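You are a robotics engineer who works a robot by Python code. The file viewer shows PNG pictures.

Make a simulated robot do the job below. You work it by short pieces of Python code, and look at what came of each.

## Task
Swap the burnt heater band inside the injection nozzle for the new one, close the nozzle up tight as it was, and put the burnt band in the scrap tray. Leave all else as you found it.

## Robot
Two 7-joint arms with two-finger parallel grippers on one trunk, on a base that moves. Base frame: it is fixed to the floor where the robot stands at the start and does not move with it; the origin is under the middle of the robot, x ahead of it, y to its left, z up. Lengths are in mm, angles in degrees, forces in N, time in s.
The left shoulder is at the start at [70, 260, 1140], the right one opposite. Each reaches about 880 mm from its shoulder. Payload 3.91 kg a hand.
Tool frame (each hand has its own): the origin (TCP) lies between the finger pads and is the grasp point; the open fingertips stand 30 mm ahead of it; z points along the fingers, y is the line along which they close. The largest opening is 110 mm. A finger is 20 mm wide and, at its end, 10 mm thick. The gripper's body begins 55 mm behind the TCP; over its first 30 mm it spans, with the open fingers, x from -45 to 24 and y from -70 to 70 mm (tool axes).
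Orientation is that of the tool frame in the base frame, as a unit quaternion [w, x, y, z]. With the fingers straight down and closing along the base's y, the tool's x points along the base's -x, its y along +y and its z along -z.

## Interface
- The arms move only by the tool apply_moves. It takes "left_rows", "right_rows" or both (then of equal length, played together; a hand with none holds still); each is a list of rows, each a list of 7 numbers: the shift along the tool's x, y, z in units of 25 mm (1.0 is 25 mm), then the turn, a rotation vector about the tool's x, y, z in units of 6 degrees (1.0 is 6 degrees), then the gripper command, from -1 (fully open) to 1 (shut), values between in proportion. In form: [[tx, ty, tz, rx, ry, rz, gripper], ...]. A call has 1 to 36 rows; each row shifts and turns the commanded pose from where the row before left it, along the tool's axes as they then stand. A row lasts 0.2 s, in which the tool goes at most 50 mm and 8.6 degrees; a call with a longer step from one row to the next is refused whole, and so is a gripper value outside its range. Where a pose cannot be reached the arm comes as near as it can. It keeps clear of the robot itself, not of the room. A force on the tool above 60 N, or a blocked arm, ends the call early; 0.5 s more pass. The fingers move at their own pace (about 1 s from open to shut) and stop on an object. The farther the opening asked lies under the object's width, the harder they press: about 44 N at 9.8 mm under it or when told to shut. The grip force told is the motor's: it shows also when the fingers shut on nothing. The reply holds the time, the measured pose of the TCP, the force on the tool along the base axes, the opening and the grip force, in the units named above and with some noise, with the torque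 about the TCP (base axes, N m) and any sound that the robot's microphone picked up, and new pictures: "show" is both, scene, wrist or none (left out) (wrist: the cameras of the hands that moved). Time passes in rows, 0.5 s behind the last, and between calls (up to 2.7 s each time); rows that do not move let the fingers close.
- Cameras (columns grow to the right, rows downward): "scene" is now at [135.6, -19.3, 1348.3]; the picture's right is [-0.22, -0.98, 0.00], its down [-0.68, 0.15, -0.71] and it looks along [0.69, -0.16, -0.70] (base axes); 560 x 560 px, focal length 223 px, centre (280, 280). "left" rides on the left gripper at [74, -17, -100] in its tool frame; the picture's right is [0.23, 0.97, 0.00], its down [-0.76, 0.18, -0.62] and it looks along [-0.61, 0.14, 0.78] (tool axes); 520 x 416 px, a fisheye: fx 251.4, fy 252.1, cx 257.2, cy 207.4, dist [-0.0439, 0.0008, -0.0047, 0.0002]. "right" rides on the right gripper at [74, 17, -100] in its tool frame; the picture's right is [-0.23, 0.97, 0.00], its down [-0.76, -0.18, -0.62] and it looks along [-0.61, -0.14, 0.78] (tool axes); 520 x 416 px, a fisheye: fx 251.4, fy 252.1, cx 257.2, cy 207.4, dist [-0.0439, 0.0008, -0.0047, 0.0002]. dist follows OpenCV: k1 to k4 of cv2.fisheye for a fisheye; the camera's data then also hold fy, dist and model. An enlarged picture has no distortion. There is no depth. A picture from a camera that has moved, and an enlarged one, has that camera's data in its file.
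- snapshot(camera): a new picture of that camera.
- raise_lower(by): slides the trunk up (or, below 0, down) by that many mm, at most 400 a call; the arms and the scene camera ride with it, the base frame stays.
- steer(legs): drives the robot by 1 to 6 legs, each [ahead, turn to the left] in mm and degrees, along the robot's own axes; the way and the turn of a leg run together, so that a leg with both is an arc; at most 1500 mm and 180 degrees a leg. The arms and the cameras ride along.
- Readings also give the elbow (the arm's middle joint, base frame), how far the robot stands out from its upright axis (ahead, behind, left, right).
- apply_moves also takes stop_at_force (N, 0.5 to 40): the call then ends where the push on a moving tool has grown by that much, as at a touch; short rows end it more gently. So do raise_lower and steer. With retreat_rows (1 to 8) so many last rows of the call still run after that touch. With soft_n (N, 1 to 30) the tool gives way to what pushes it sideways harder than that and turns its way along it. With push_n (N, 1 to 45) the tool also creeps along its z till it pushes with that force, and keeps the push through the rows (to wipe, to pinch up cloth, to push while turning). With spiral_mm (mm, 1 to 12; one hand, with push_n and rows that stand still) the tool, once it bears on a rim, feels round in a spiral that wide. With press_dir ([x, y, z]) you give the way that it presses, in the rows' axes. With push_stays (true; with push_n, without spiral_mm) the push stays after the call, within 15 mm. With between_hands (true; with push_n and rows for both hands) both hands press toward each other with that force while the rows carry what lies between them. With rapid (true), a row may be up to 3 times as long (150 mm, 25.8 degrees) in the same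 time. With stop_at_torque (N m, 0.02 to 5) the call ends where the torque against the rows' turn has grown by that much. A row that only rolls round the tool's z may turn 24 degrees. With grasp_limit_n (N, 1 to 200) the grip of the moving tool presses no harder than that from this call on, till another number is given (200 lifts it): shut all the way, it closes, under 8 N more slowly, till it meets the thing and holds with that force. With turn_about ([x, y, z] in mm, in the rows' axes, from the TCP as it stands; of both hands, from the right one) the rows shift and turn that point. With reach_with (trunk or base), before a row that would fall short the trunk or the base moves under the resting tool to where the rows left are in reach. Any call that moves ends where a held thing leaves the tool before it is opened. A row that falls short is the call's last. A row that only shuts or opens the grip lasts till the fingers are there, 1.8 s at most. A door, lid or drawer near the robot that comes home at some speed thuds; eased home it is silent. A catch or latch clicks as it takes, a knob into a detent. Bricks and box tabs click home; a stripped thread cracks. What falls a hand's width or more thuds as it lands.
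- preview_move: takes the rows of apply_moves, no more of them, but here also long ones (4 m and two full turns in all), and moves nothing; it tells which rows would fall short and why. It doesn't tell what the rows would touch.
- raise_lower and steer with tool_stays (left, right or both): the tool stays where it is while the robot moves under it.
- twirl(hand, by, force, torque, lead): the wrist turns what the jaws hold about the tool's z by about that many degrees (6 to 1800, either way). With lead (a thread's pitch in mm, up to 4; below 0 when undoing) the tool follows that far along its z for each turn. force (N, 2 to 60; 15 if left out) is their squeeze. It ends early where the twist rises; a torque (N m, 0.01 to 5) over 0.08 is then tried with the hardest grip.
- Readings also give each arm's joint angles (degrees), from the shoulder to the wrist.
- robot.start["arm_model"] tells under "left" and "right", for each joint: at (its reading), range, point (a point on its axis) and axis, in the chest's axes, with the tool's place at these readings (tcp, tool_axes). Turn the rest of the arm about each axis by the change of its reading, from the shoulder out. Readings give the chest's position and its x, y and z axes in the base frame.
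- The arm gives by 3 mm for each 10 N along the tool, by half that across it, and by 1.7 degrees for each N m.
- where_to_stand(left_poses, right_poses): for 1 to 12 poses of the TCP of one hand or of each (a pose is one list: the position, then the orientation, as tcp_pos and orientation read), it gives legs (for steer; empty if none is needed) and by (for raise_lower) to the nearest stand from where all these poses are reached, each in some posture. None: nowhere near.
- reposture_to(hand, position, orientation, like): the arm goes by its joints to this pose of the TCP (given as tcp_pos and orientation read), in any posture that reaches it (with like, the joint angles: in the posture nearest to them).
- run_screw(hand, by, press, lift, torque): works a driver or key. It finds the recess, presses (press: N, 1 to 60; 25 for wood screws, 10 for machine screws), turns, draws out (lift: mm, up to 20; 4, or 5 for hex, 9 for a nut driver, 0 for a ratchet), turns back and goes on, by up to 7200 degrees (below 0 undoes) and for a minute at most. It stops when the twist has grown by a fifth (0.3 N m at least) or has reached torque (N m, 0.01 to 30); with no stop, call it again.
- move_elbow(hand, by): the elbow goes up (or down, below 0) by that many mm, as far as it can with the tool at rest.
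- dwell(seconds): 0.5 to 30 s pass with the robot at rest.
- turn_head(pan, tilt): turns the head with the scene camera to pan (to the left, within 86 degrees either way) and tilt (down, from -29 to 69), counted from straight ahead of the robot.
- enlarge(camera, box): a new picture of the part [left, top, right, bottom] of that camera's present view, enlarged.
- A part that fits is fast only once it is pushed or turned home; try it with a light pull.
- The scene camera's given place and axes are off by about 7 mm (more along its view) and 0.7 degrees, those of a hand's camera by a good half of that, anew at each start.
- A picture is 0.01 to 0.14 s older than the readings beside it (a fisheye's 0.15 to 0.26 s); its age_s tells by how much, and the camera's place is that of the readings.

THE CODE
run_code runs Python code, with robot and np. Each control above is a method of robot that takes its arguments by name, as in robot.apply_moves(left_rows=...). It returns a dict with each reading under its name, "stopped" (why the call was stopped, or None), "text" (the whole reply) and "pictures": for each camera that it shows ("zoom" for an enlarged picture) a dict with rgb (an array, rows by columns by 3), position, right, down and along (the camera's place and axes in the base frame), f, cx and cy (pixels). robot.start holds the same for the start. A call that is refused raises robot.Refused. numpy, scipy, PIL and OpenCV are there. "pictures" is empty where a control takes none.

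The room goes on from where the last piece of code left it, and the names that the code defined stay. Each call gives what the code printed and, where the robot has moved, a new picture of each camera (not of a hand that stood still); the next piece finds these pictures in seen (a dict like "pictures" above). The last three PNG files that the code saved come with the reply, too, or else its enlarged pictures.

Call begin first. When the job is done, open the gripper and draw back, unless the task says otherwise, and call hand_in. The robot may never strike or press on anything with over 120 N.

Request:
begin()

```text
The code runs in /workdir/runs/start0.
clock: 0.0
left_tcp_pos: [572.7, 169.6, 1000.0]
left_orientation: [0.0, 0.0, 1.0, 0.0]
left_force: [0.5, -0.2, -0.8]
left_moment: [0.02, 0.0, 0.01]
left_gripper_width: 110.0
left_gripper_force: 0.2
left_joint angles: [112.8, 18.0, -106.0, 84.5, -83.6, 22.4, 154.6]
left_elbow: [415.6, 350.7, 1273.5]
right_tcp_pos: [439.4, -303.2, 1034.4]
right_orientation: [0.0, 0.0, 1.0, 0.0]
right_force: [-0.7, -0.9, 0.1]
right_moment: [0.04, 0.01, -0.03]
right_gripper_width: 110.1
right_gripper_force: 0.1
right_joint angles: [126.5, 45.1, -108.2, 122.6, -83.6, 25.7, 164.9]
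right_elbow: [306.0, -509.2, 1301.3]
trunk travel left (down, up): [-650.0, 290.0]
robot x, y, heading: [2.6, -2.1, -0.0]
stands out: [625.0, 284.0, 424.0, 582.0]
chest position: [0.6, -0.2, 1140.3]
chest axes: [[1.0, 0.0, -0.0002], [0.0, 1.0, 0.0001], [0.0002, -0.0001, 1.0]]
head pan, tilt: [-12.7, 44.6]
at 0 s; pictures: scene, right, left
```

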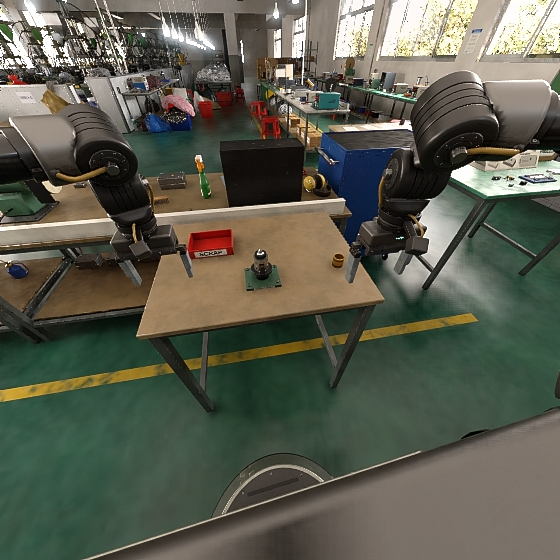

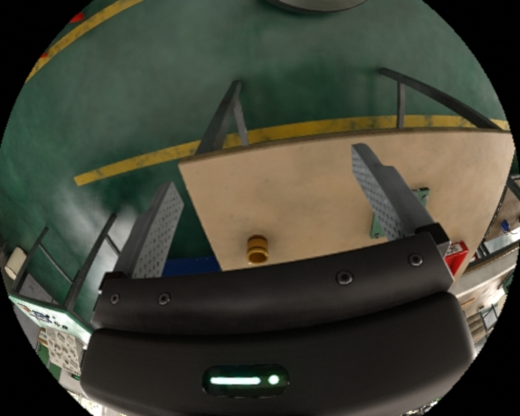

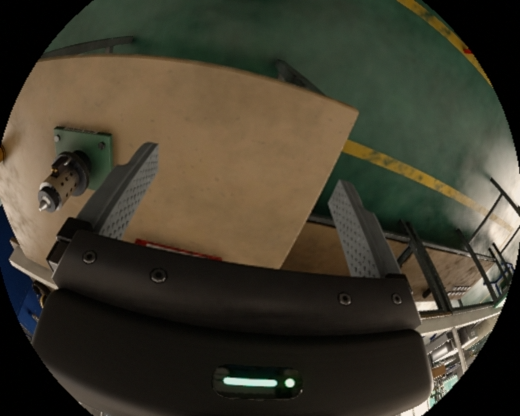

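```python
from PIL import Image
import os
print(robot.start.keys())
print(robot.start['arm_model'])
def save(p,name):
    Image.fromarray(p['rgb']).save(name)
a=robot.enlarge(camera='scene',box=[225,230,305,310]); save(a['pictures']['zoom'],'a.png')
print(a['text'])
a=robot.enlarge(camera='scene',box=[170,190,380,350]); save(a['pictures']['zoom'],'b.png')
a=robot.enlarge(camera='left',box=[20,110,140,230]); save(a['pictures']['zoom'],'c.png')
print({k:v for k,v in a['pictures']['zoom'].items() if k!='rgb'})
```

```text
dict_keys(['stopped', 'text', 'clock', 'left_tcp_pos', 'left_orientation', 'left_force', 'left_moment', 'left_gripper_width', 'left_gripper_force', 'left_joint angles', 'left_elbow', 'right_tcp_pos', 'right_orientation', 'right_force', 'right_moment', 'right_gripper_width', 'right_gripper_force', 'right_joint angles', 'right_elbow', 'trunk travel left (down, up)', 'robot x, y, heading', 'stands out', 'chest position', 'chest axes', 'head pan, tilt', 'pictures', 'arm_model'])
{'left': {'at': [112.76, 18.04, -105.97, 84.49, -83.65, 22.37, 154.65], 'range': [[-66.0, 170.0], [-23.0, 147.0], [-147.0, 147.0], [2.0, 144.0], [-84.0, 84.0], [-115.0, 115.0], [-172.0, 172.0]], 'point': [[69.8, 187.9, 0.1], [69.8, 260.2, 0.1], [169.3, 295.4, 41.8], [413.4, 349.1, 135.0], [546.8, 157.1, 123.0], [573.4, 169.7, 51.3], [573.4, 169.7, -3.7]], 'axis': [[0.0, -1.0, 0.0001], [-0.387, 0.0001, 0.9221], [-0.8768, -0.3097, -0.3679], [0.2935, 0.2615, -0.9195], [-0.8361, -0.3961, -0.3795], [-0.4281, 0.9037, 0.0], [0.001, 0.0004, 1.0]], 'slides': [False, False, False, False, False, False, False], 'tcp': [573.2, 169.6, -138.7], 'tool_axes': [[-1.0, 0.0001, 0.001], [0.0001, 1.0, -0.0004], [-0.001, -0.0004, -1.0]]}, 'right': {'at': [126.5, 45.12, -108.16, 122.64, -83.65, 25.75, 164.88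], 'range': [[-66.0, 170.0], [-23.0, 147.0], [-147.0, 147.0], [2.0, 144.0], [-84.0, 84.0], [-115.0, 115.0], [-172.0, 172.0]], 'point': [[69.8, -187.7, 0.1], [69.8, -260.1, 0.1], [134.2, -340.5, 47.8], [306.9, -507.4, 163.6], [404.9, -294.9, 153.9], [437.4, -303.8, 84.0], [437.4, -303.8, 29.0]], 'axis': [[0.0, -1.0, 0.0001], [0.5949, -0.0001, -0.8038], [0.5672, -0.7085, 0.4199], [-0.3878, 0.22, 0.8951], [0.8695, -0.235, 0.4345], [0.2612, 0.9653, -0.0005], [0.0, -0.0005, -1.0]], 'slides': [False, False, False, False, False, False, False], 'tcp': [437.4, -303.9, -106.0], 'tool_axes': [[-1.0, 0.0004, 0.0], [0.0004, 1.0, -0.0005], [0.0, -0.0005, -1.0]]}}
7.00 times; it has an f, cx and cy of its own
{'position': array([ 501.9,  152.9, 1101.3]), 'right': array([-2.251e-01,  9.744e-01,  2.000e-04]), 'down': array([0.7636, 0.1763, 0.6212]), 'along': array([ 0.6052,  0.1399, -0.7837]), 'f': 423.6, 'cx': 736.3, 'cy': 379.7, 'age_s': 0.242}
at 0 s; pictures: a.png, b.png, c.png
```

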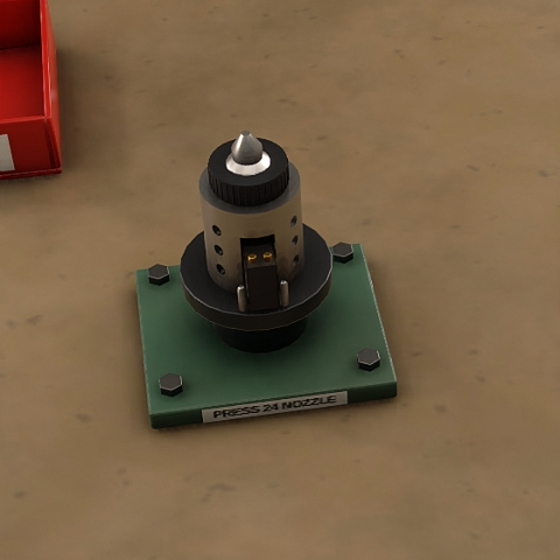

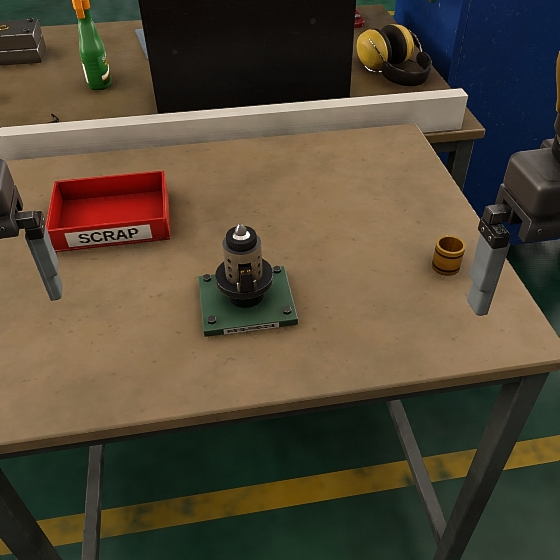

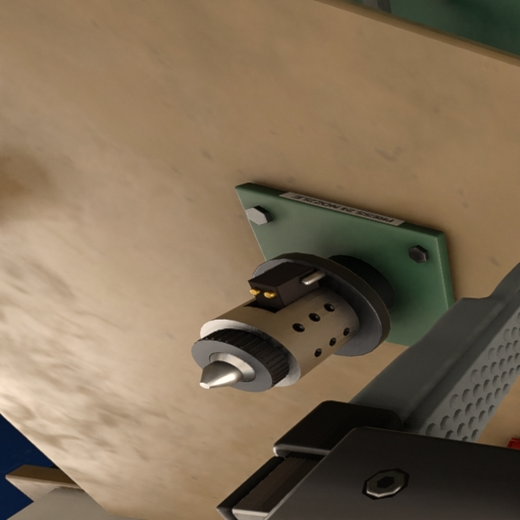

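```python
from scipy.spatial.transform import Rotation as Rot
import cv2
def zoom(cam,box,name=None):
    a=robot.enlarge(camera=cam,box=list(box)); p=a['pictures']['zoom']
    if name: save(p,name)
    return p
def ray(p,u,v):
    if 'dist' in p and p.get('model','')!='' and p.get('dist') is not None:
        K=np.array([[p['f'],0,p['cx']],[0,p.get('fy',p['f']),p['cy']],[0,0,1.]])
        x,y=cv2.fisheye.undistortPoints(np.array([[[u,v]]],float),K,np.array(p['dist'],float))[0,0]
    else:
        x=(u-p['cx'])/p['f']; y=(v-p['cy'])/p['f']
    d=x*np.array(p['right'])+y*np.array(p['down'])+np.array(p['along'])
    return np.array(p['position'],float), d/np.linalg.norm(d)
def tri(*obs):
    A=np.zeros((3,3));b=np.zeros(3);rs=[]
    for p,u,v in obs:
        o,d=ray(p,u,v);M=np.eye(3)-np.outer(d,d);A+=M;b+=M@o;rs.append((o,d))
    X=np.linalg.solve(A,b)
    return X.round(1),[round(float(np.linalg.norm(np.cross(X-o,d))),1) for o,d in rs]
def onz(p,u,v,z):
    o,d=ray(p,u,v); return (o+d*(z-o[2])/d[2]).round(1)
def proj(p,X):
    q=np.array(X,float)-p['position']; x,y,z=q@p['right'],q@p['down'],q@p['along']
    if p.get('dist') is not None:
        K=np.array([[p['f'],0,p['cx']],[0,p.get('fy',p['f']),p['cy']],[0,0,1.]])
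        return cv2.fisheye.distortPoints(np.array([[[x/z,y/z]]]),K,np.array(p['dist'],float))[0,0]
    return np.array([p['cx']+p['f']*x/z,p['cy']+p['f']*y/z])
S1=zoom('scene',[225,230,305,310])
L1=zoom('left',[20,110,140,230])
print({k:v for k,v in robot.start['pictures']['left'].items() if k!='rgb'})
print('tip',tri((S1,246,131),(L1,203,383)))
print('bolt',tri((S1,171,383),(L1,419,254)))
print('bolt',tri((S1,368,357),(L1,257,214)))
print('term',tri((S1,252,258),(L1,271,294)),tri((S1,267,256),(L1,254,292)))
S2=zoom('scene',[242,243,282,283],'a.png')
S3=zoom('scene',[320,243,356,279],'b.png')
R1=zoom('right',[228,220,288,280],'c.png')
```

```text
{'position': array([ 501.9,  152.9, 1101.3]), 'right': array([-2.251e-01,  9.744e-01,  2.000e-04]), 'down': array([0.7636, 0.1763, 0.6212]), 'along': array([ 0.6052,  0.1399, -0.7837]), 'f': 251.4, 'cx': 257.2, 'cy': 207.4, 'fy': 252.1, 'dist': array([-0.0439,  0.0008, -0.0047,  0.0002]), 'model': 'fisheye', 'age_s': 0.242}
tip (array([695.7, -82.3, 932.5]), [0.0, 0.0])
bolt (array([660.8, -33.8, 819.2]), [0.5, 0.5])
bolt (array([ 654.5, -127.8,  821.6]), [0.2, 0.2])
term (array([668.1, -77.6, 883.5]), [0.8, 0.8]) (array([667.3, -84.5, 884.7]), [1.3, 1.3])
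at 0 s; pictures: a.png, b.png, c.png
```

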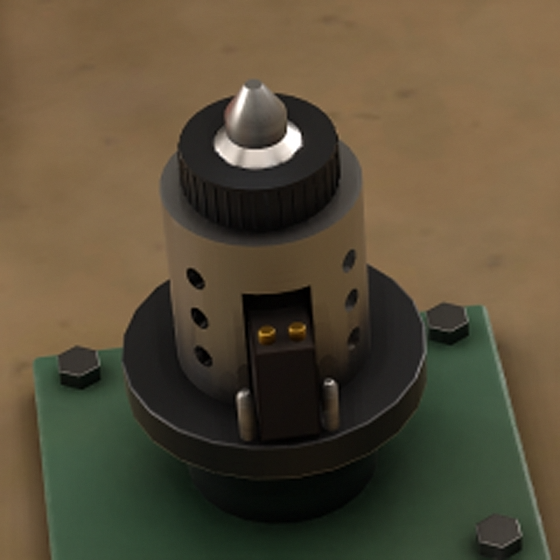

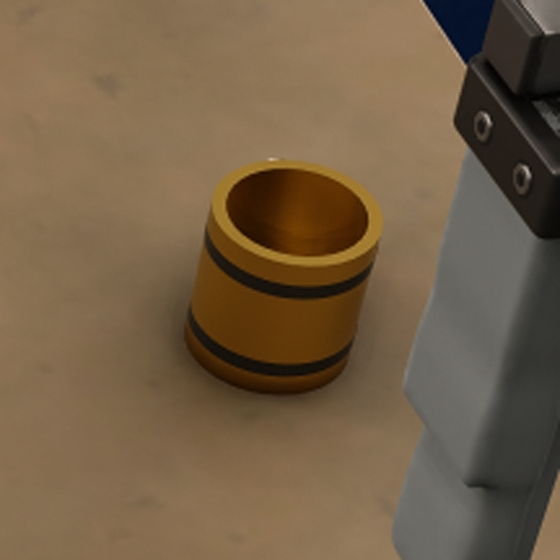

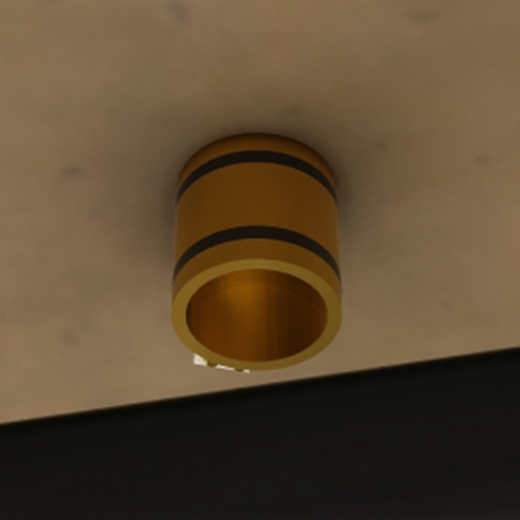

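```python
ST=dict(robot.start)
def upd(r):
    for k,v in r.items():
        if k not in('pictures',): ST[k]=v
    return r
def Rq(q): return Rot.from_quat([q[1],q[2],q[3],q[0]])
def qR(R):
    q=R.as_quat(); return [q[3],q[0],q[1],q[2]]
DOWN=Rot.from_matrix(np.diag([-1.,1,-1]))
def Ry(yaw): return Rot.from_euler('z',yaw,degrees=True)*DOWN
def pose(h): return np.array(ST[h+'_tcp_pos'],float),Rq(ST[h+'_orientation'])
def yawof(R):
    x=-R.as_matrix()[:,0]; return np.degrees(np.arctan2(x[1],x[0]))
G={'left':-1.,'right':-1.}
def gw(w): return float(np.clip(1-2*w/110.,-1,1))
def mkrows(h,P,R=None,g=None,step=30.,rstep=7.,start=None,n=None):
    p0,R0=start if start else pose(h)
    if R is None: R=R0
    if P is None: P=p0
    P=np.array(P,float)
    if g is None: g=G[h]
    rv=(R0.inv()*R).as_rotvec()
    if n is None: n=int(max(1,np.ceil(np.linalg.norm(P-p0)/step),np.ceil(np.degrees(np.linalg.norm(rv))/rstep)))
    rows=[];Rc=R0
    for i in range(n):
        d=Rc.inv().apply((P-p0)/n)/25.
        rows.append([*map(float,d),*map(float,np.degrees(rv/n)/6.),float(g)])
        Rc=Rc*Rot.from_rotvec(rv/n)
    return rows
def rep(h,r=None):
    p,R=pose(h); z=R.as_matrix()[:,2]
    print(h,'t',ST['clock'],'pos',p.round(1),'yaw %.1f'%yawof(R),'z',z.round(3),'F',ST[h+'_force'],'M',ST[h+'_moment'],'w',ST[h+'_gripper_width'],'gf',ST[h+'_gripper_force'],'stop',ST['stopped'])
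    if r is not None:
        ex=[l for l in r['text'].split('\n') if not any(l.startswith(k) for k in ('clock','left_','right_','trunk travel','robot x','stands out','chest','head pan'))]
        if ex: print('   >>',' | '.join(ex))
def do(h,rows,quiet=False,**kw):
    kw.setdefault('show','none')
    r=upd(robot.apply_moves(**{h+'_rows':rows},**kw)); G[h]=rows[-1][6]
    if not quiet: rep(h,r)
    return r
def go(h,P=None,R=None,g=None,step=30.,rstep=7.,still=0,quiet=False,**kw):
    rows=mkrows(h,P,R,g,step,rstep)
    rows+=[[0,0,0,0,0,0,rows[-1][6]]]*still
    while rows:
        r=do(h,rows[:36],quiet=quiet,**kw); rows=rows[36:]
        if r['stopped']: break
    return r
def snap(c,name=None):
    r=robot.snapshot(camera=c); p=r['pictures'][c]
    if name: save(p,name)
    return p
print('band top',tri((S3,296,213),(R1,257,316)))
print('band bottom front',tri((S3,275,393),(R1,257,133)))
r=robot.preview_move(right_rows=mkrows('right',[670,-340,960],Ry(0)));print(r['text'])
```

```text
band top (array([ 703.1, -365.5,  842.9]), [2.2, 2.2])
band bottom front (array([ 684.6, -360.6,  803.5]), [2.8, 2.8])
every row is in reach
at 0 s; pictures: scene
```

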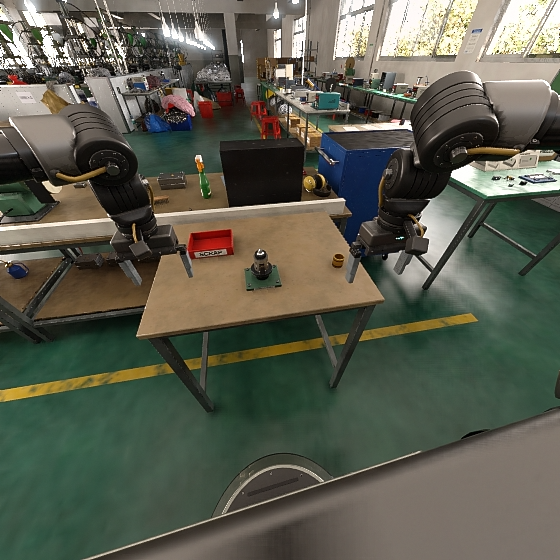

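```python
go('right',[690,-365,930],Ry(0),still=2)
print(ST['right_joint angles'],ST['chest position'])
def zat(cam,X,half=35,name=None):
    p=snap(cam); u,v=proj(p,X); H,W=p['rgb'].shape[:2]
    u=float(np.clip(u,half,W-half)); v=float(np.clip(v,half,H-half))
    return zoom(cam,[int(u-half),int(v-half),int(u-half)+2*half,int(v-half)+2*half],name)
B1=zat('right',[703,-365,825],50,'a.png')
```

```text
right t 2.7 pos [ 687.4 -367.   931.3] yaw -0.0 z [ 0.     0.002 -1.   ] F [0.5, -0.9, 0.8] M [0.0, -0.03, 0.03] w 110.1 gf 0.1 stop None
   >> right joints allow a turn about the tool's z of: [70.0, -290.0]
[105.5, 15.0, -142.2, 40.0, -67.8, 45.8, 117.2] [-0.4, 0.2, 1138.2]
at 3 s; pictures: scene, right, a.png
```

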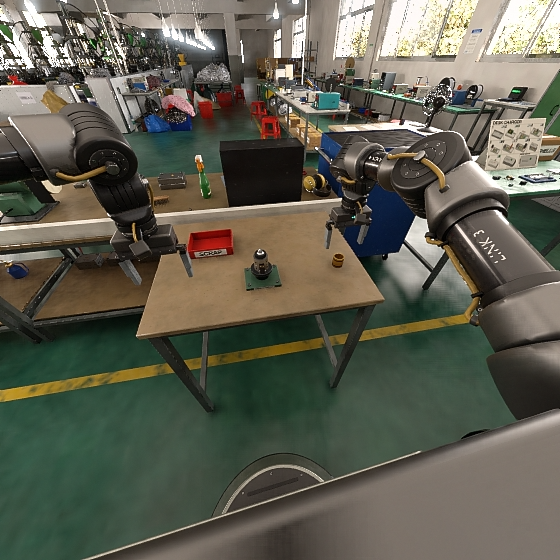

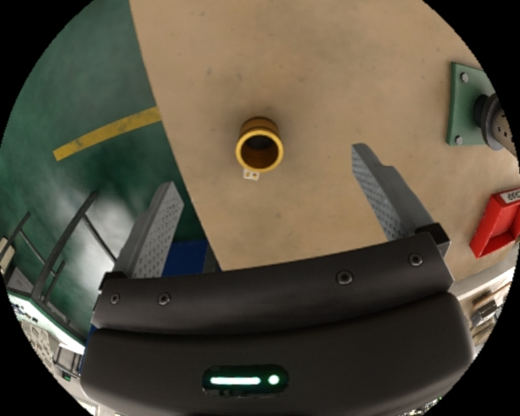

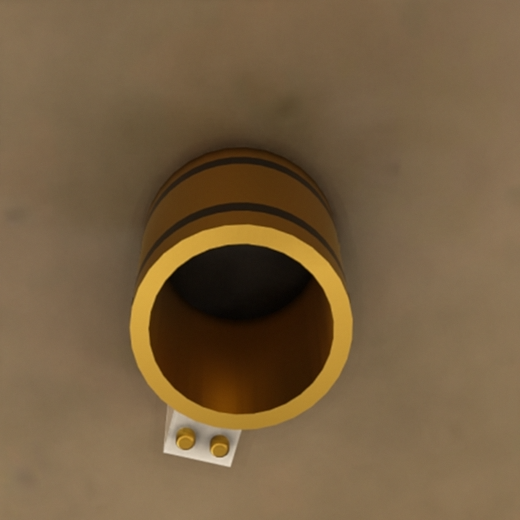

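```python
S0=robot.start['pictures']['scene']
print('edge',onz(S0,137,335,803),onz(S0,384,300,803),onz(S0,330,210,803))
print('tray',[onz(S0,*uv,803) for uv in [(189,259),(234,255)]])
r=upd(robot.steer(legs=[[100,0]])); print(r['text'])
B2=zat('right',[703,-365,825],50,'a.png')
```

```text
edge [550.  296.3 803. ] [ 513.7 -445.3  803. ] [1117.9 -503.1  803. ]
tray [array([865.4, 176.3, 803. ]), array([852.3,   5. , 803. ])]
clock: 4.5
left_tcp_pos: [672.7, 169.1, 1000.6]
left_orientation: [0.0, 0.0, 1.0, 0.0]
left_force: [0.5, -0.3, 0.0]
left_moment: [-0.02, 0.03, 0.01]
left_gripper_width: 110.0
left_gripper_force: 0.2
left_joint angles: [112.8, 18.0, -106.0, 84.3, -83.7, 22.5, 154.5]
left_elbow: [515.2, 346.9, 1275.9]
right_tcp_pos: [788.1, -365.0, 931.9]
right_orientation: [0.0, 0.0, 1.0, 0.0]
right_force: [0.6, 0.3, 0.3]
right_moment: [0.0, 0.02, -0.03]
right_gripper_width: 110.1
right_gripper_force: 0.1
right_joint angles: [105.6, 15.0, -142.1, 40.1, -67.8, 45.7, 117.3]
right_elbow: [534.6, -341.3, 1215.1]
trunk travel left (down, up): [-649.0, 291.0]
robot x, y, heading: [102.0, -1.7, -0.1]
stands out: [739.0, 284.0, 424.0, 436.0]
chest position: [99.6, -0.0, 1139.0]
chest axes: [[1.0, 0.0001, 0.0007], [-0.0001, 1.0, 0.0001], [-0.0007, -0.0001, 1.0]]
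head pan, tilt: [-12.7, 44.6]
at 4 s; pictures: scene, right, left, a.png
```

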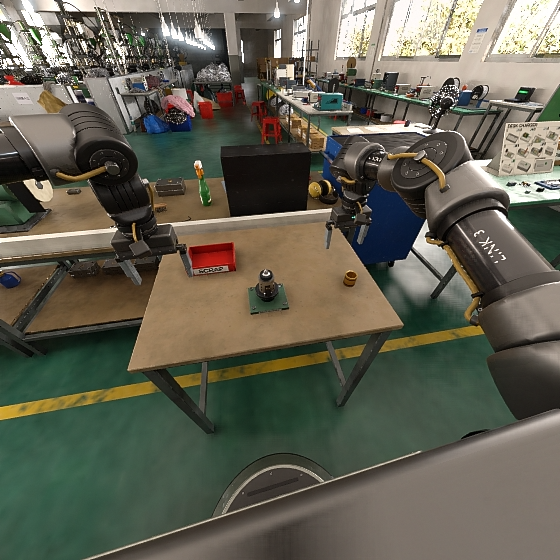

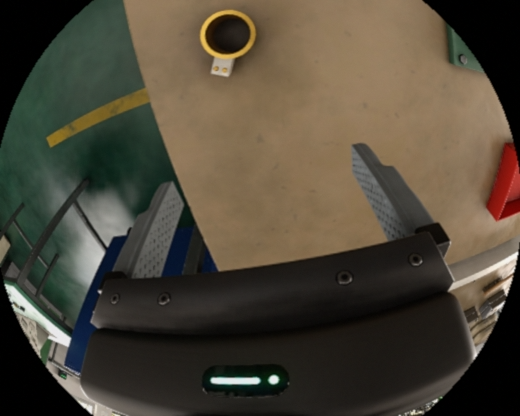

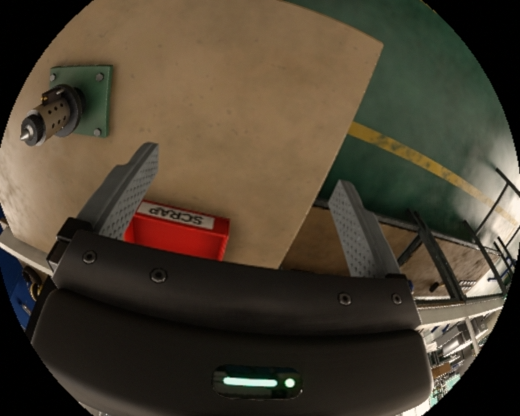

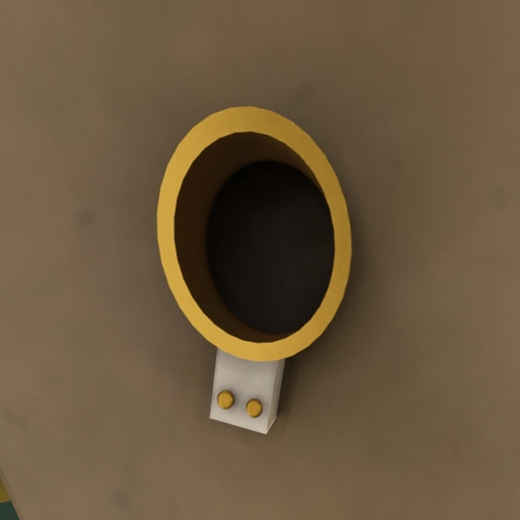

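```python
BV=[]
def view(h,X,half=50):
    p=zat(h,X,half); p['tcp']=pose(h); return p
for yaw in (0,90,180):
    go('right',[703,-365,915],Ry(yaw),still=3)
    BV.append(view('right',[705,-365,828],55)); save(BV[-1],'abc'[len(BV)-1]+'.png')
    print(ST['right_joint angles'],ST['right_orientation'])
```

```text
right t 5.7 pos [ 703.8 -366.   914.4] yaw -0.0 z [ 0.  0. -1.] F [0.1, 0.4, -0.3] M [0.02, 0.01, -0.02] w 110.1 gf 0.1 stop None
   >> right joints allow a turn about the tool's z of: [40.0, -310.0]
[110.9, 33.6, -125.9, 77.3, -70.2, 22.0, 132.1] [0.0, 0.0, 1.0, 0.0]
right t 9.0 pos [ 702.1 -363.7  914.5] yaw 90.1 z [-0.003 -0.    -1.   ] F [-0.5, 0.4, 0.4] M [-0.03, 0.0, 0.02] w 110.1 gf 0.0 stop None
   >> right joints allow a turn about the tool's z of: [130.0, -220.0]
[113.0, 32.3, -131.2, 79.1, -65.6, 24.3, 44.8] [0.001, 0.708, -0.707, -0.001]
right t 12.3 pos [ 703.4 -366.1  914.5] yaw 179.9 z [ 0.002 -0.002 -1.   ] F [-0.5, 0.0, 0.2] M [0.01, 0.0, -0.01] w 110.1 gf 0.0 stop None
   >> right joints allow a turn about the tool's z of: [220.0, -130.0]
[112.8, 32.7, -130.4, 79.0, -66.3, 23.6, -45.3] [0.001, 1.0, -0.001, 0.001]
at 12 s; pictures: scene, right, a.png, b.png, c.png
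```

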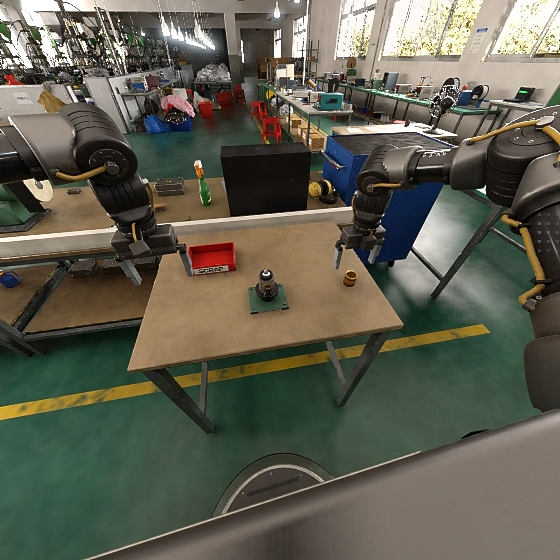

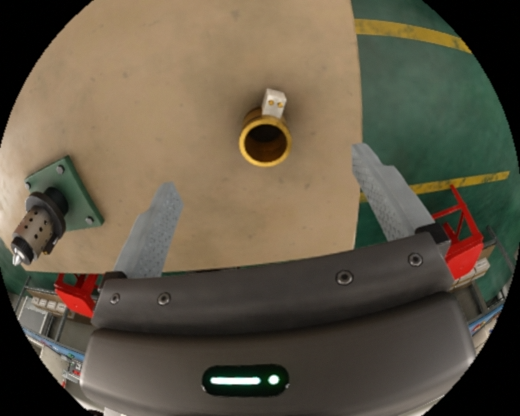

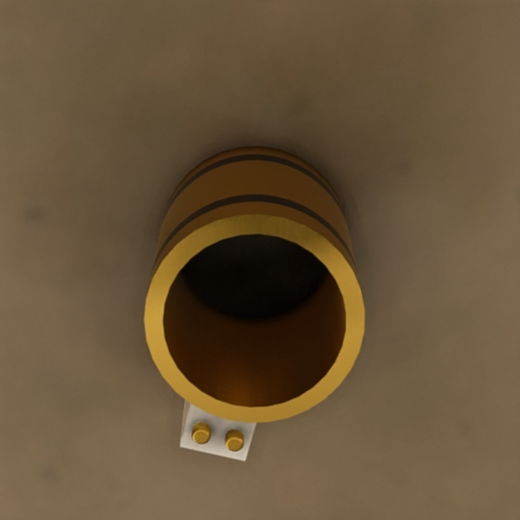

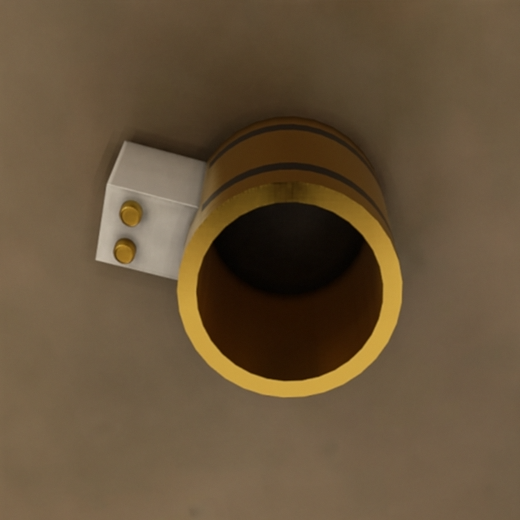

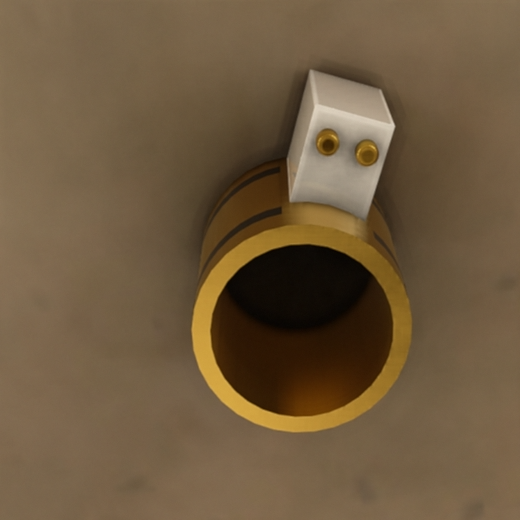

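```python
from scipy.optimize import least_squares
B1['tcp']=(np.array([687.4,-367,931.3]),Ry(0)); B2['tcp']=(np.array([788.1,-365,931.9]),Ry(0))
def corr(p,c):
    q=dict(p); Rt=p['tcp'][1]
    q['position']=np.array(p['position'])+Rt.apply(c[:3])
    dR=Rot.from_rotvec(Rt.apply(np.radians(c[3:6])))
    for k in('right','down','along'): q[k]=dR.apply(p[k])
    return q
def edge_pts(p,c0,rmin,rmax,sign,n=60,ch=None):
    im=cv2.GaussianBlur(p['rgb'].astype(np.float32),(0,0),1.0)
    g=im[...,0]+im[...,1]-1.0*im[...,2] if ch is None else ch(im)
    from scipy.ndimage import map_coordinates as mc
    out=[]
    for a in np.linspace(0,2*np.pi,n,endpoint=False):
        r=np.arange(rmin,rmax,0.25); xs=c0[0]+r*np.cos(a); ys=c0[1]+r*np.sin(a)
        v=mc(g,[ys,xs],order=1); d=np.gradient(v)*sign; i=np.argmax(d); out.append((xs[i],ys[i]))
    return np.array(out)
views=[BV[0],BV[1],BV[2],B1,B2]
inner=[edge_pts(BV[0],(254,320),70,100,1),edge_pts(BV[1],(290,291),75,102,1),edge_pts(BV[2],(302,330),72,100,1),edge_pts(B1,(241,329),72,100,1),edge_pts(B2,(254,237),65,118,1)]
pts=[[(180,447),(246,460),(201,435),(234,442)],[(107,183),(96,260),(130,214),(124,252)],[(394,125),(316,106),(367,155),(328,144)],[(164,452),(231,467),(184,440),(219,448)],[(210,418),(266,433),(225,400),(254,408)]]
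def onz_(p,u,v,z):
    o,d=ray(p,u,v); return o+d*(z-o[2])/d[2]
def res(x):
    c=x[:6]; C=x[6:9]; r=x[9]; P=x[10:22].reshape(4,3); out=[]
    off=x[22:].reshape(-1,3)
    for i,p in enumerate(views):
        q=corr(p,c); q['position']=q['position']+off[i]
        for j in range(4):
            o,d=ray(q,*pts[i][j]); out+=list(np.cross(P[j]-o,d)/0.2)
        for u,v in inner[i]:
            X=onz_(q,u,v,C[2]); out.append((np.linalg.norm(X[:2]-C[:2])-r)/0.5)
    out+=list(c[:3]/2.5)+list(c[3:]/0.3)+list(off.ravel()/0.4)
    return np.array(out)
x0=np.r_[np.zeros(6),703,-365,843,17,np.tile([735,-365,830],4),np.zeros(15)]
s=least_squares(res,x0,loss='soft_l1'); x=s.x
print('cam',x[:6].round(2),'C',x[6:10].round(2)); print(x[10:22].reshape(4,3).round(1)); print(x[22:].reshape(-1,3).round(2), np.sqrt(np.mean(s.fun**2)))
CAL={'right':x[:6].copy()}
q1,q2=corr(BV[1],CAL['right']),corr(BV[2],CAL['right'])
print('bottom corner',tri((q1,126,141),(q2,381,89)))
BC=x[6:9].copy()
print('outer',[np.linalg.norm(onz_(q2,u,v,BC[2])[:2]-BC[:2]).round(2) for u,v in[(192,330),(412,330),(302,432)]])
P=x[10:22].reshape(4,3); m=(P[0]+P[1])/2; print('term dir',np.degrees(np.arctan2(*(m-BC)[1::-1])),np.linalg.norm((m-BC)[:2]),np.linalg.norm(P[0]-P[1]))
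```

```text
cam [ 1.48 -1.02 -0.02  0.26 -0.08  0.05] C [ 701.98 -369.66  844.35   16.11]
[[ 729.4 -391.7  832.4]
 [ 735.5 -379.3  832.7]
 [ 726.5 -386.4  834.7]
 [ 729.7 -380.3  834.6]]
[[-1.36 -1.47  0.1 ]
 [ 0.7   0.21  0.28]
 [-0.06 -0.33  0.62]
 [ 0.03  0.68 -0.35]
 [ 0.07  0.11 -2.74]] 0.5118122402362726
bottom corner (array([ 728.9, -391.3,  803.8]), [0.1, 0.1])
outer [np.float64(19.64), np.float64(19.06), np.float64(19.07)]
term dir -27.445471095581425 34.376407818958825 13.751605191069997
at 12 s; pictures: none, as the robot has not moved
```

```python
for i in range(5):
    r=upd(robot.dwell(seconds=0.5)); p=snap('right'); print(r['right_tcp_pos'],r['right_orientation'],r['right_force'],p['position'],p['along'],r['robot x, y, heading'])
go('right',[700,-300,1010],Ry(180),still=0)
NV=[]
go('right',[695,-82,1000],Ry(180),still=4)
NV.append(view('right',[695,-82,890],60)); save(NV[-1],'a.png')
go('right',[695,-82,1000],Ry(90),still=4)
NV.append(view('right',[695,-82,890],60)); save(NV[-1],'b.png')
go('right',[695,-82,1000],Ry(0),still=4)
NV.append(view('right',[695,-82,890],60)); save(NV[-1],'c.png')
```

```text
[703.4, -366.1, 914.4] [0.001, 1.0, -0.002, 0.001] [0.5, -0.5, -0.3] [ 776.2 -382.4 1014.4] [-0.6047  0.1425 -0.7836] [101.8, -1.7, -0.1]
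[703.4, -366.1, 914.5] [0.001, 1.0, -0.002, 0.001] [0.4, -0.5, 0.0] [ 776.2 -382.4 1014.4] [-0.6046  0.1426 -0.7836] [101.8, -1.7, -0.1]
[703.4, -366.1, 914.5] [0.001, 1.0, -0.002, 0.001] [-0.1, 0.1, -0.7] [ 776.2 -382.4 1014.4] [-0.6046  0.1426 -0.7836] [101.8, -1.7, -0.1]
[703.4, -366.1, 914.5] [0.001, 1.0, -0.002, 0.001] [-0.3, 0.2, 0.0] [ 776.2 -382.4 1014.4] [-0.6046  0.1426 -0.7836] [101.8, -1.7, -0.1]
[703.4, -366.1, 914.5] [0.001, 1.0, -0.002, 0.001] [-0.1, 0.2, 0.3] [ 776.2 -382.4 1014.4] [-0.6046  0.1426 -0.7836] [101.8, -1.7, -0.1]
right t 16.2 pos [ 701.4 -300.9 1008.8] yaw -179.7 z [-0.002 -0.    -1.   ] F [0.1, -0.9, 0.2] M [0.0, 0.01, -0.02] w 110.1 gf 0.0 stop None
   >> right joints allow a turn about the tool's z of: [210.0, -140.0]
right t 18.7 pos [ 693.7  -79.3 1000.8] yaw 179.9 z [-0.002  0.006 -1.   ] F [0.4, -0.8, -0.2] M [-0.01, 0.02, 0.0] w 110.1 gf 0.0 stop None
   >> right joints allow a turn about the tool's z of: [190.0, -170.0]
right t 22.2 pos [ 696.5  -81.7 1000.6] yaw 90.2 z [ 0.004 -0.004 -1.   ] F [-0.8, 0.3, 0.9] M [0.04, 0.02, -0.02] w 110.1 gf 0.1 stop None
   >> right joints allow a turn about the tool's z of: [100.0, -260.0]
right t 25.7 pos [692.9 -81.9 999.8] yaw -0.1 z [-0.002 -0.002 -1.   ] F [0.4, -0.2, -0.2] M [0.0, -0.02, 0.0] w 110.1 gf 0.1 stop None
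   >> right joints allow a turn about the tool's z of: [10.0, -350.0]
at 26 s; pictures: scene, right, a.png, b.png, c.png
```

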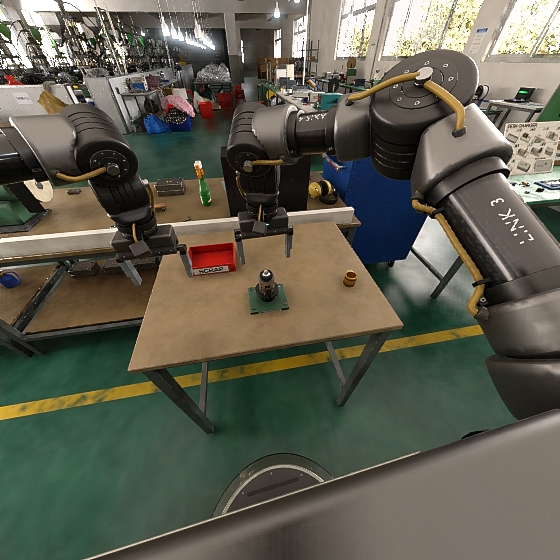

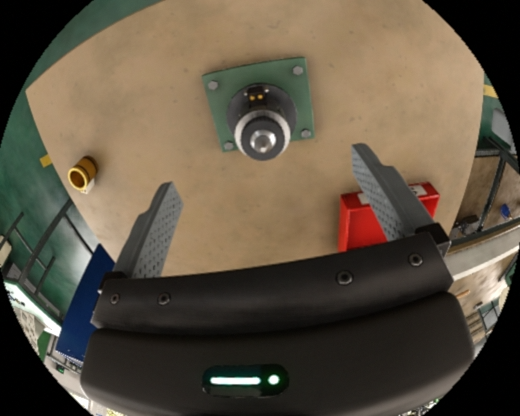

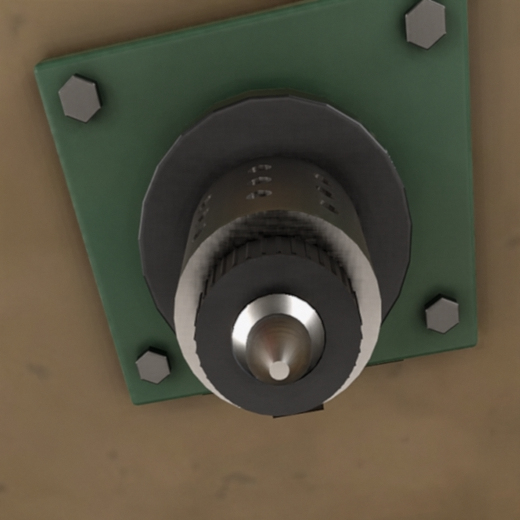

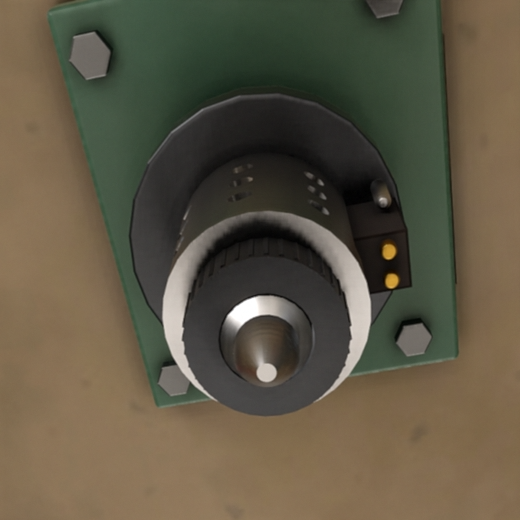

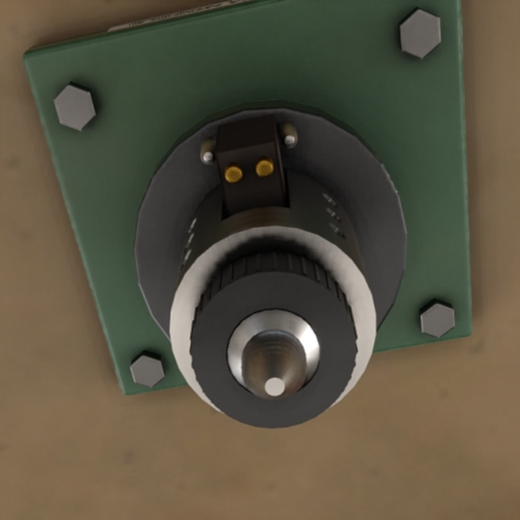

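```python
a,b,c=[corr(p,CAL['right']) for p in NV]
print('tip',tri((a,279,370),(b,266,372),(c,274,386)))
bl=[tri((a,80,98),(b,174,379),(c,437,319)),tri((a,425,24),(b,90,55),(c,147,370)),tri((a,153,366),(b,413,338),(c,420,33)),tri((a,442,314),(c,75,106))]
for t in bl: print('bolt',t)
print(np.mean([t[0] for t in bl],0))
print('screws',tri((b,389,250),(c,233,174)),tri((b,392,281),(c,264,168)))
print('pin',tri((b,383,201),(c,207,157)))
print('nut top centre',tri((a,279,340),(b,267,340),(c,274,354)))
for z in (905,908,911,914):
    print(z,[onz(c,*uv,z) for uv in [(191,350),(357,350),(274,428),(274,272)]],[onz(a,*uv,z) for uv in [(196,335),(362,335),(279,416),(279,253)]])
S4=zoom('scene',[246,264,286,304],'a.png')
L2=zat('left',[695,-82,880],40,'b.png')
```

```text
tip (array([696.2, -83. , 933.6]), [0.5, 0.5, 0.9])
bolt (array([737.7, -38. , 823.6]), [0.3, 0.4, 0.4])
bolt (array([ 733.1, -131.7,  823.4]), [0.6, 0.8, 0.6])
bolt (array([659.7, -34.3, 823.4]), [0.3, 0.6, 0.8])
bolt (array([ 655.4, -127.4,  823.8]), [0.4, 0.4])
[696.475 -82.85  823.55 ]
screws (array([667.1, -84.8, 885.9]), [0.9, 0.9]) (array([667.4, -77.8, 886.7]), [0.8, 0.8])
pin (array([666. , -91.2, 869.3]), [0.8, 0.8])
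nut top centre (array([696.1, -83. , 918.3]), [0.6, 0.6, 1.2])
905 [array([ 697.3, -101.1,  905. ]), array([705.9, -64.7, 905. ]), array([720.7, -87.1, 905. ]), array([684.5, -79.1, 905. ])] [array([696. , -64.6, 905. ]), array([ 687.5, -101. ,  905. ]), array([672.3, -78.5, 905. ]), array([709.2, -86.7, 905. ])]
908 [array([ 696.1, -100.6,  908. ]), array([704.5, -64.7, 908. ]), array([719.1, -86.8, 908. ]), array([683.4, -78.9, 908. ])] [array([697.1, -65.1, 908. ]), array([ 688.7, -100.9,  908. ]), array([673.8, -78.8, 908. ]), array([710.1, -86.8, 908. ])]
911 [array([ 694.9, -100.1,  911. ]), array([703.2, -64.7, 911. ]), array([717.6, -86.5, 911. ]), array([682.4, -78.7, 911. ])] [array([698.2, -65.6, 911. ]), array([ 690. , -100.9,  911. ]), array([675.3, -79.1, 911. ]), array([711., -87., 911.])]
914 [array([693.6, -99.6, 914. ]), array([701.8, -64.8, 914. ]), array([716. , -86.2, 914. ]), array([681.4, -78.5, 914. ])] [array([699.3, -66.1, 914. ]), array([ 691.2, -100.8,  914. ]), array([676.7, -79.4, 914. ]), array([711.9, -87.2, 914. ])]
at 26 s; pictures: a.png, b.png
```

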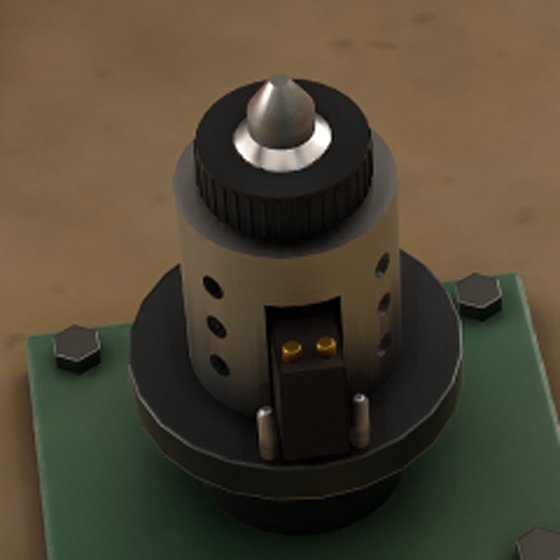

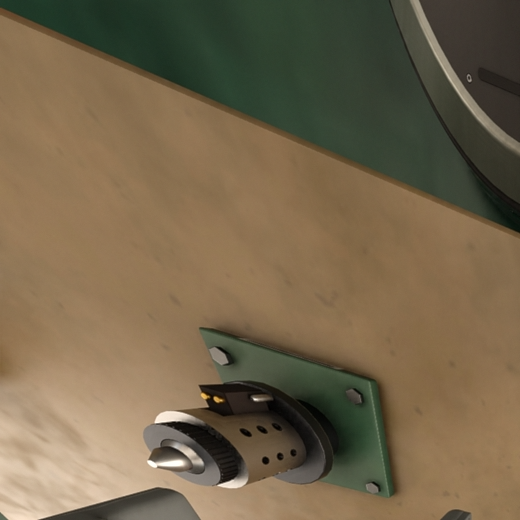

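```python
AX=np.array([696.3,-82.9])
RL=Rot.from_euler('x',-35,degrees=True)*Ry(-90)
print(RL.as_matrix().round(2))
rows=mkrows('left',[696,100,915],RL)
print(robot.preview_move(left_rows=rows)['text'])
```

```text
[[-0.    1.    0.  ]
 [ 0.82  0.   -0.57]
 [-0.57 -0.   -0.82]]
every row is in reach
at 26 s; pictures: scene
```

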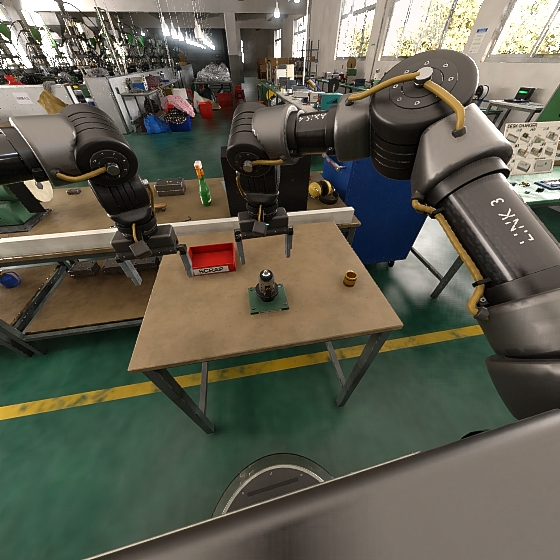

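```python
go('left',[696,90,895],RL,still=3)
print(ST['left_joint angles'],ST['left_elbow'])
LV=view('left',[*AX,890],55); save(LV,'a.png'); print(LV['position'])
```

```text
left t 29.4 pos [695.3  90.2 896.2] yaw -89.9 z [-0.005 -0.575 -0.818] F [-0.2, -0.5, -0.4] M [-0.01, 0.02, 0.0] w 110.0 gf 0.1 stop None
   >> left joints allow a turn about the tool's z of: [260.0, -110.0]
[100.5, 25.7, -115.1, 86.7, -36.5, 25.5, 71.6] [517.0, 397.6, 1186.3]
[679.9 207.6 934.8]
at 29 s; pictures: scene, left, a.png
```

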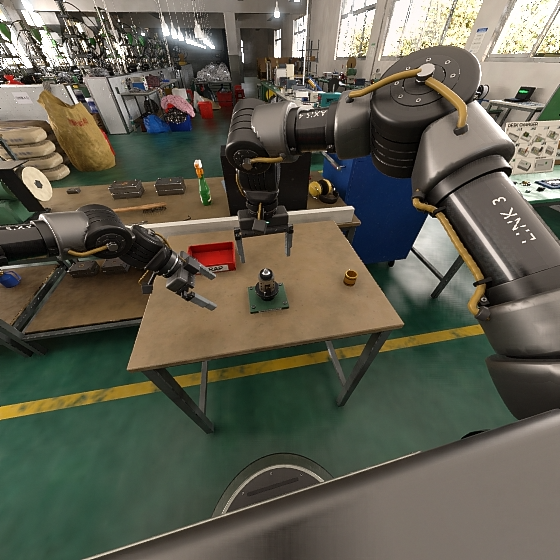

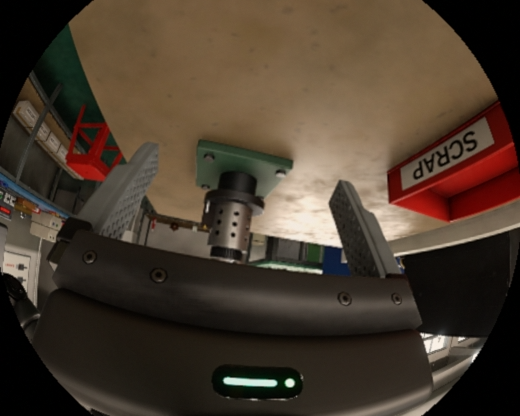

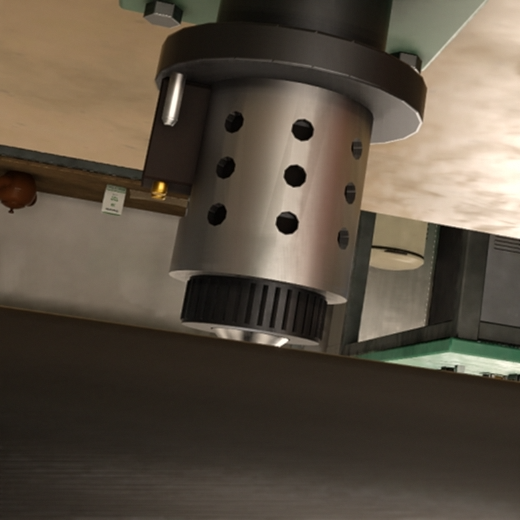

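```python
RL=Rot.from_euler('x',-58,degrees=True)*Ry(-90)
print(robot.preview_move(left_rows=mkrows('left',[690,85,925],RL))['text'])
go('left',[690,85,925],RL,still=3)
print(ST['left_joint angles'],ST['left_elbow'])
def rect(p,O,ex,ey,xr,yr,s=6,name=None,grid=10):
    xs=np.arange(xr[0],xr[1],1/s); ys=np.arange(yr[1],yr[0],-1/s)
    XX,YY=np.meshgrid(xs,ys); W=np.array(O,float)+XX[...,None]*np.array(ex)+YY[...,None]*np.array(ey)-p['position']
    z=W@p['along']; u=p['cx']+p['f']*(W@p['right'])/z; v=p['cy']+p['f']*(W@p['down'])/z
    im=cv2.remap(np.ascontiguousarray(p['rgb']),u.astype(np.float32),v.astype(np.float32),cv2.INTER_CUBIC)
    if grid:
        for x in np.arange(np.ceil(xr[0]/grid)*grid,xr[1],grid):
            X=int(round((x-xr[0])*s)); cv2.line(im,(X,0),(X,8),(0,255,255),1); cv2.putText(im,'%d'%x,(X-10,20),0,0.35,(0,255,255),1)
            for y in np.arange(np.ceil(yr[0]/grid)*grid,yr[1],grid):
                cv2.circle(im,(X,int(round((yr[1]-y)*s))),1,(0,255,255),-1)
        for y in np.arange(np.ceil(yr[0]/grid)*grid,yr[1],grid):
            Y=int(round((yr[1]-y)*s)); cv2.line(im,(0,Y),(8,Y),(0,255,255),1); cv2.putText(im,'%d'%y,(10,Y+4),0,0.35,(0,255,255),1)
    if name: Image.fromarray(im).save(name)
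    return im
CAL['left']=np.zeros(6)
def side(name='a.png',zc=900,half=58,hw=55,s=6,A=None):
    A=AX if A is None else A
    upd(robot.dwell(seconds=0.5))
    p=corr(view('left',[*A,zc],half),CAL['left'])
    return p,rect(p,[*A,0],[-1,0,0],[0,0,1],(-hw,hw),(zc-hw,zc+hw),s,name)
LV0,im0=side()
print(LV0['position'])
```

```text
every row is in reach
left t 31.1 pos [689.4  85.6 924.1] yaw -90.4 z [ 0.001 -0.847 -0.532] F [0.0, 0.7, -0.3] M [-0.03, -0.02, -0.01] w 110.0 gf 0.1 stop None
   >> left joints allow a turn about the tool's z of: [260.0, -120.0]
[90.9, 35.8, -105.4, 89.5, -22.8, 30.6, 69.2] [494.1, 455.3, 1129.9]
[672.7 209.6 913.2]
at 32 s; pictures: scene, left, a.png
```

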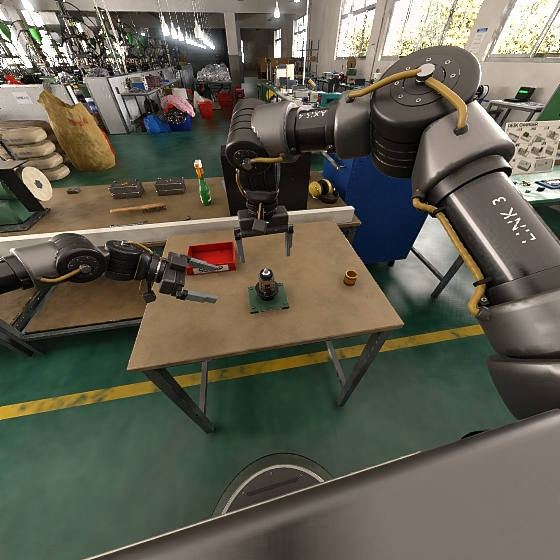

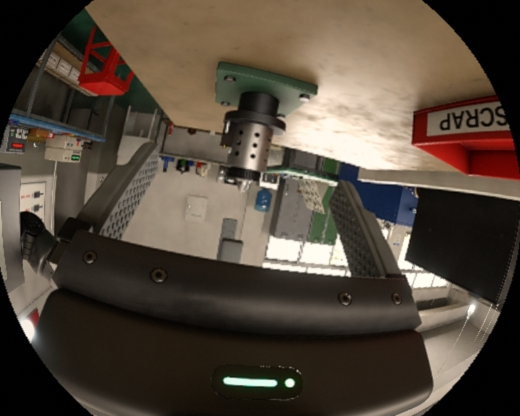

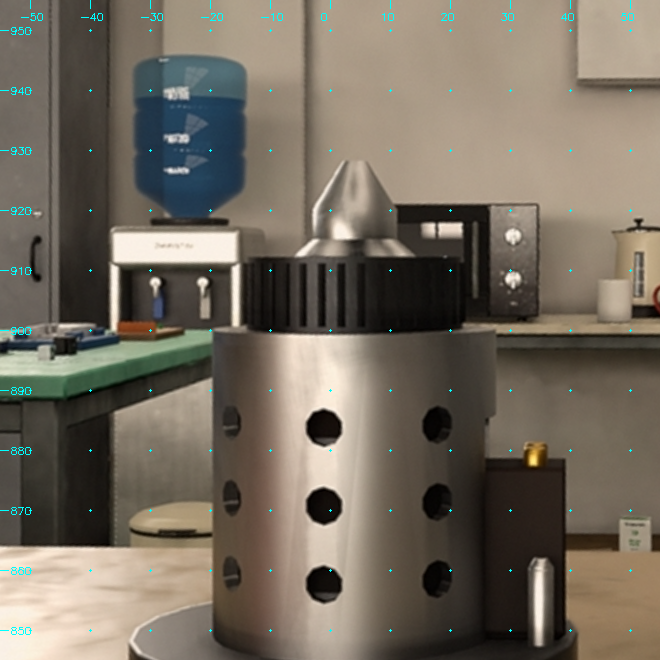

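```python
Rl=pose('left')[1]
CAL['left'][:3]=Rl.inv().apply([4.1,0,5.3])
def fine(h,P,R,g=None,tol=0.4,it=4,**kw):
    for i in range(it):
        p,Rc=pose(h)
        if i>0 and np.linalg.norm(p-P)<tol and np.degrees((Rc.inv()*R).magnitude())<0.3: break
        r=go(h,P,R,g,still=2,quiet=True,**kw)
        if r['stopped']: break
    rep(h,r); return r
fine('right',np.array([*AX,975]),Ry(90),g=gw(50))
fine('right',np.array([*AX,955]),Ry(90),g=gw(50))
p,im=side(zc=915)
```

```text
right t 36.7 pos [696.9 -83.9 975.3] yaw 90.0 z [-0.001  0.001 -1.   ] F [-0.4, 0.2, 0.3] M [-0.02, 0.0, -0.02] w 50.1 gf 0.1 stop None
   >> right joints allow a turn about the tool's z of: [100.0, -260.0]
right t 39.8 pos [697.1 -83.5 955.3] yaw 90.4 z [-0.001  0.001 -1.   ] F [0.6, -0.6, 0.2] M [0.0, 0.0, 0.04] w 50.1 gf 0.1 stop None
   >> right joints allow a turn about the tool's z of: [100.0, -260.0]
at 40 s; pictures: scene, right, a.png
```

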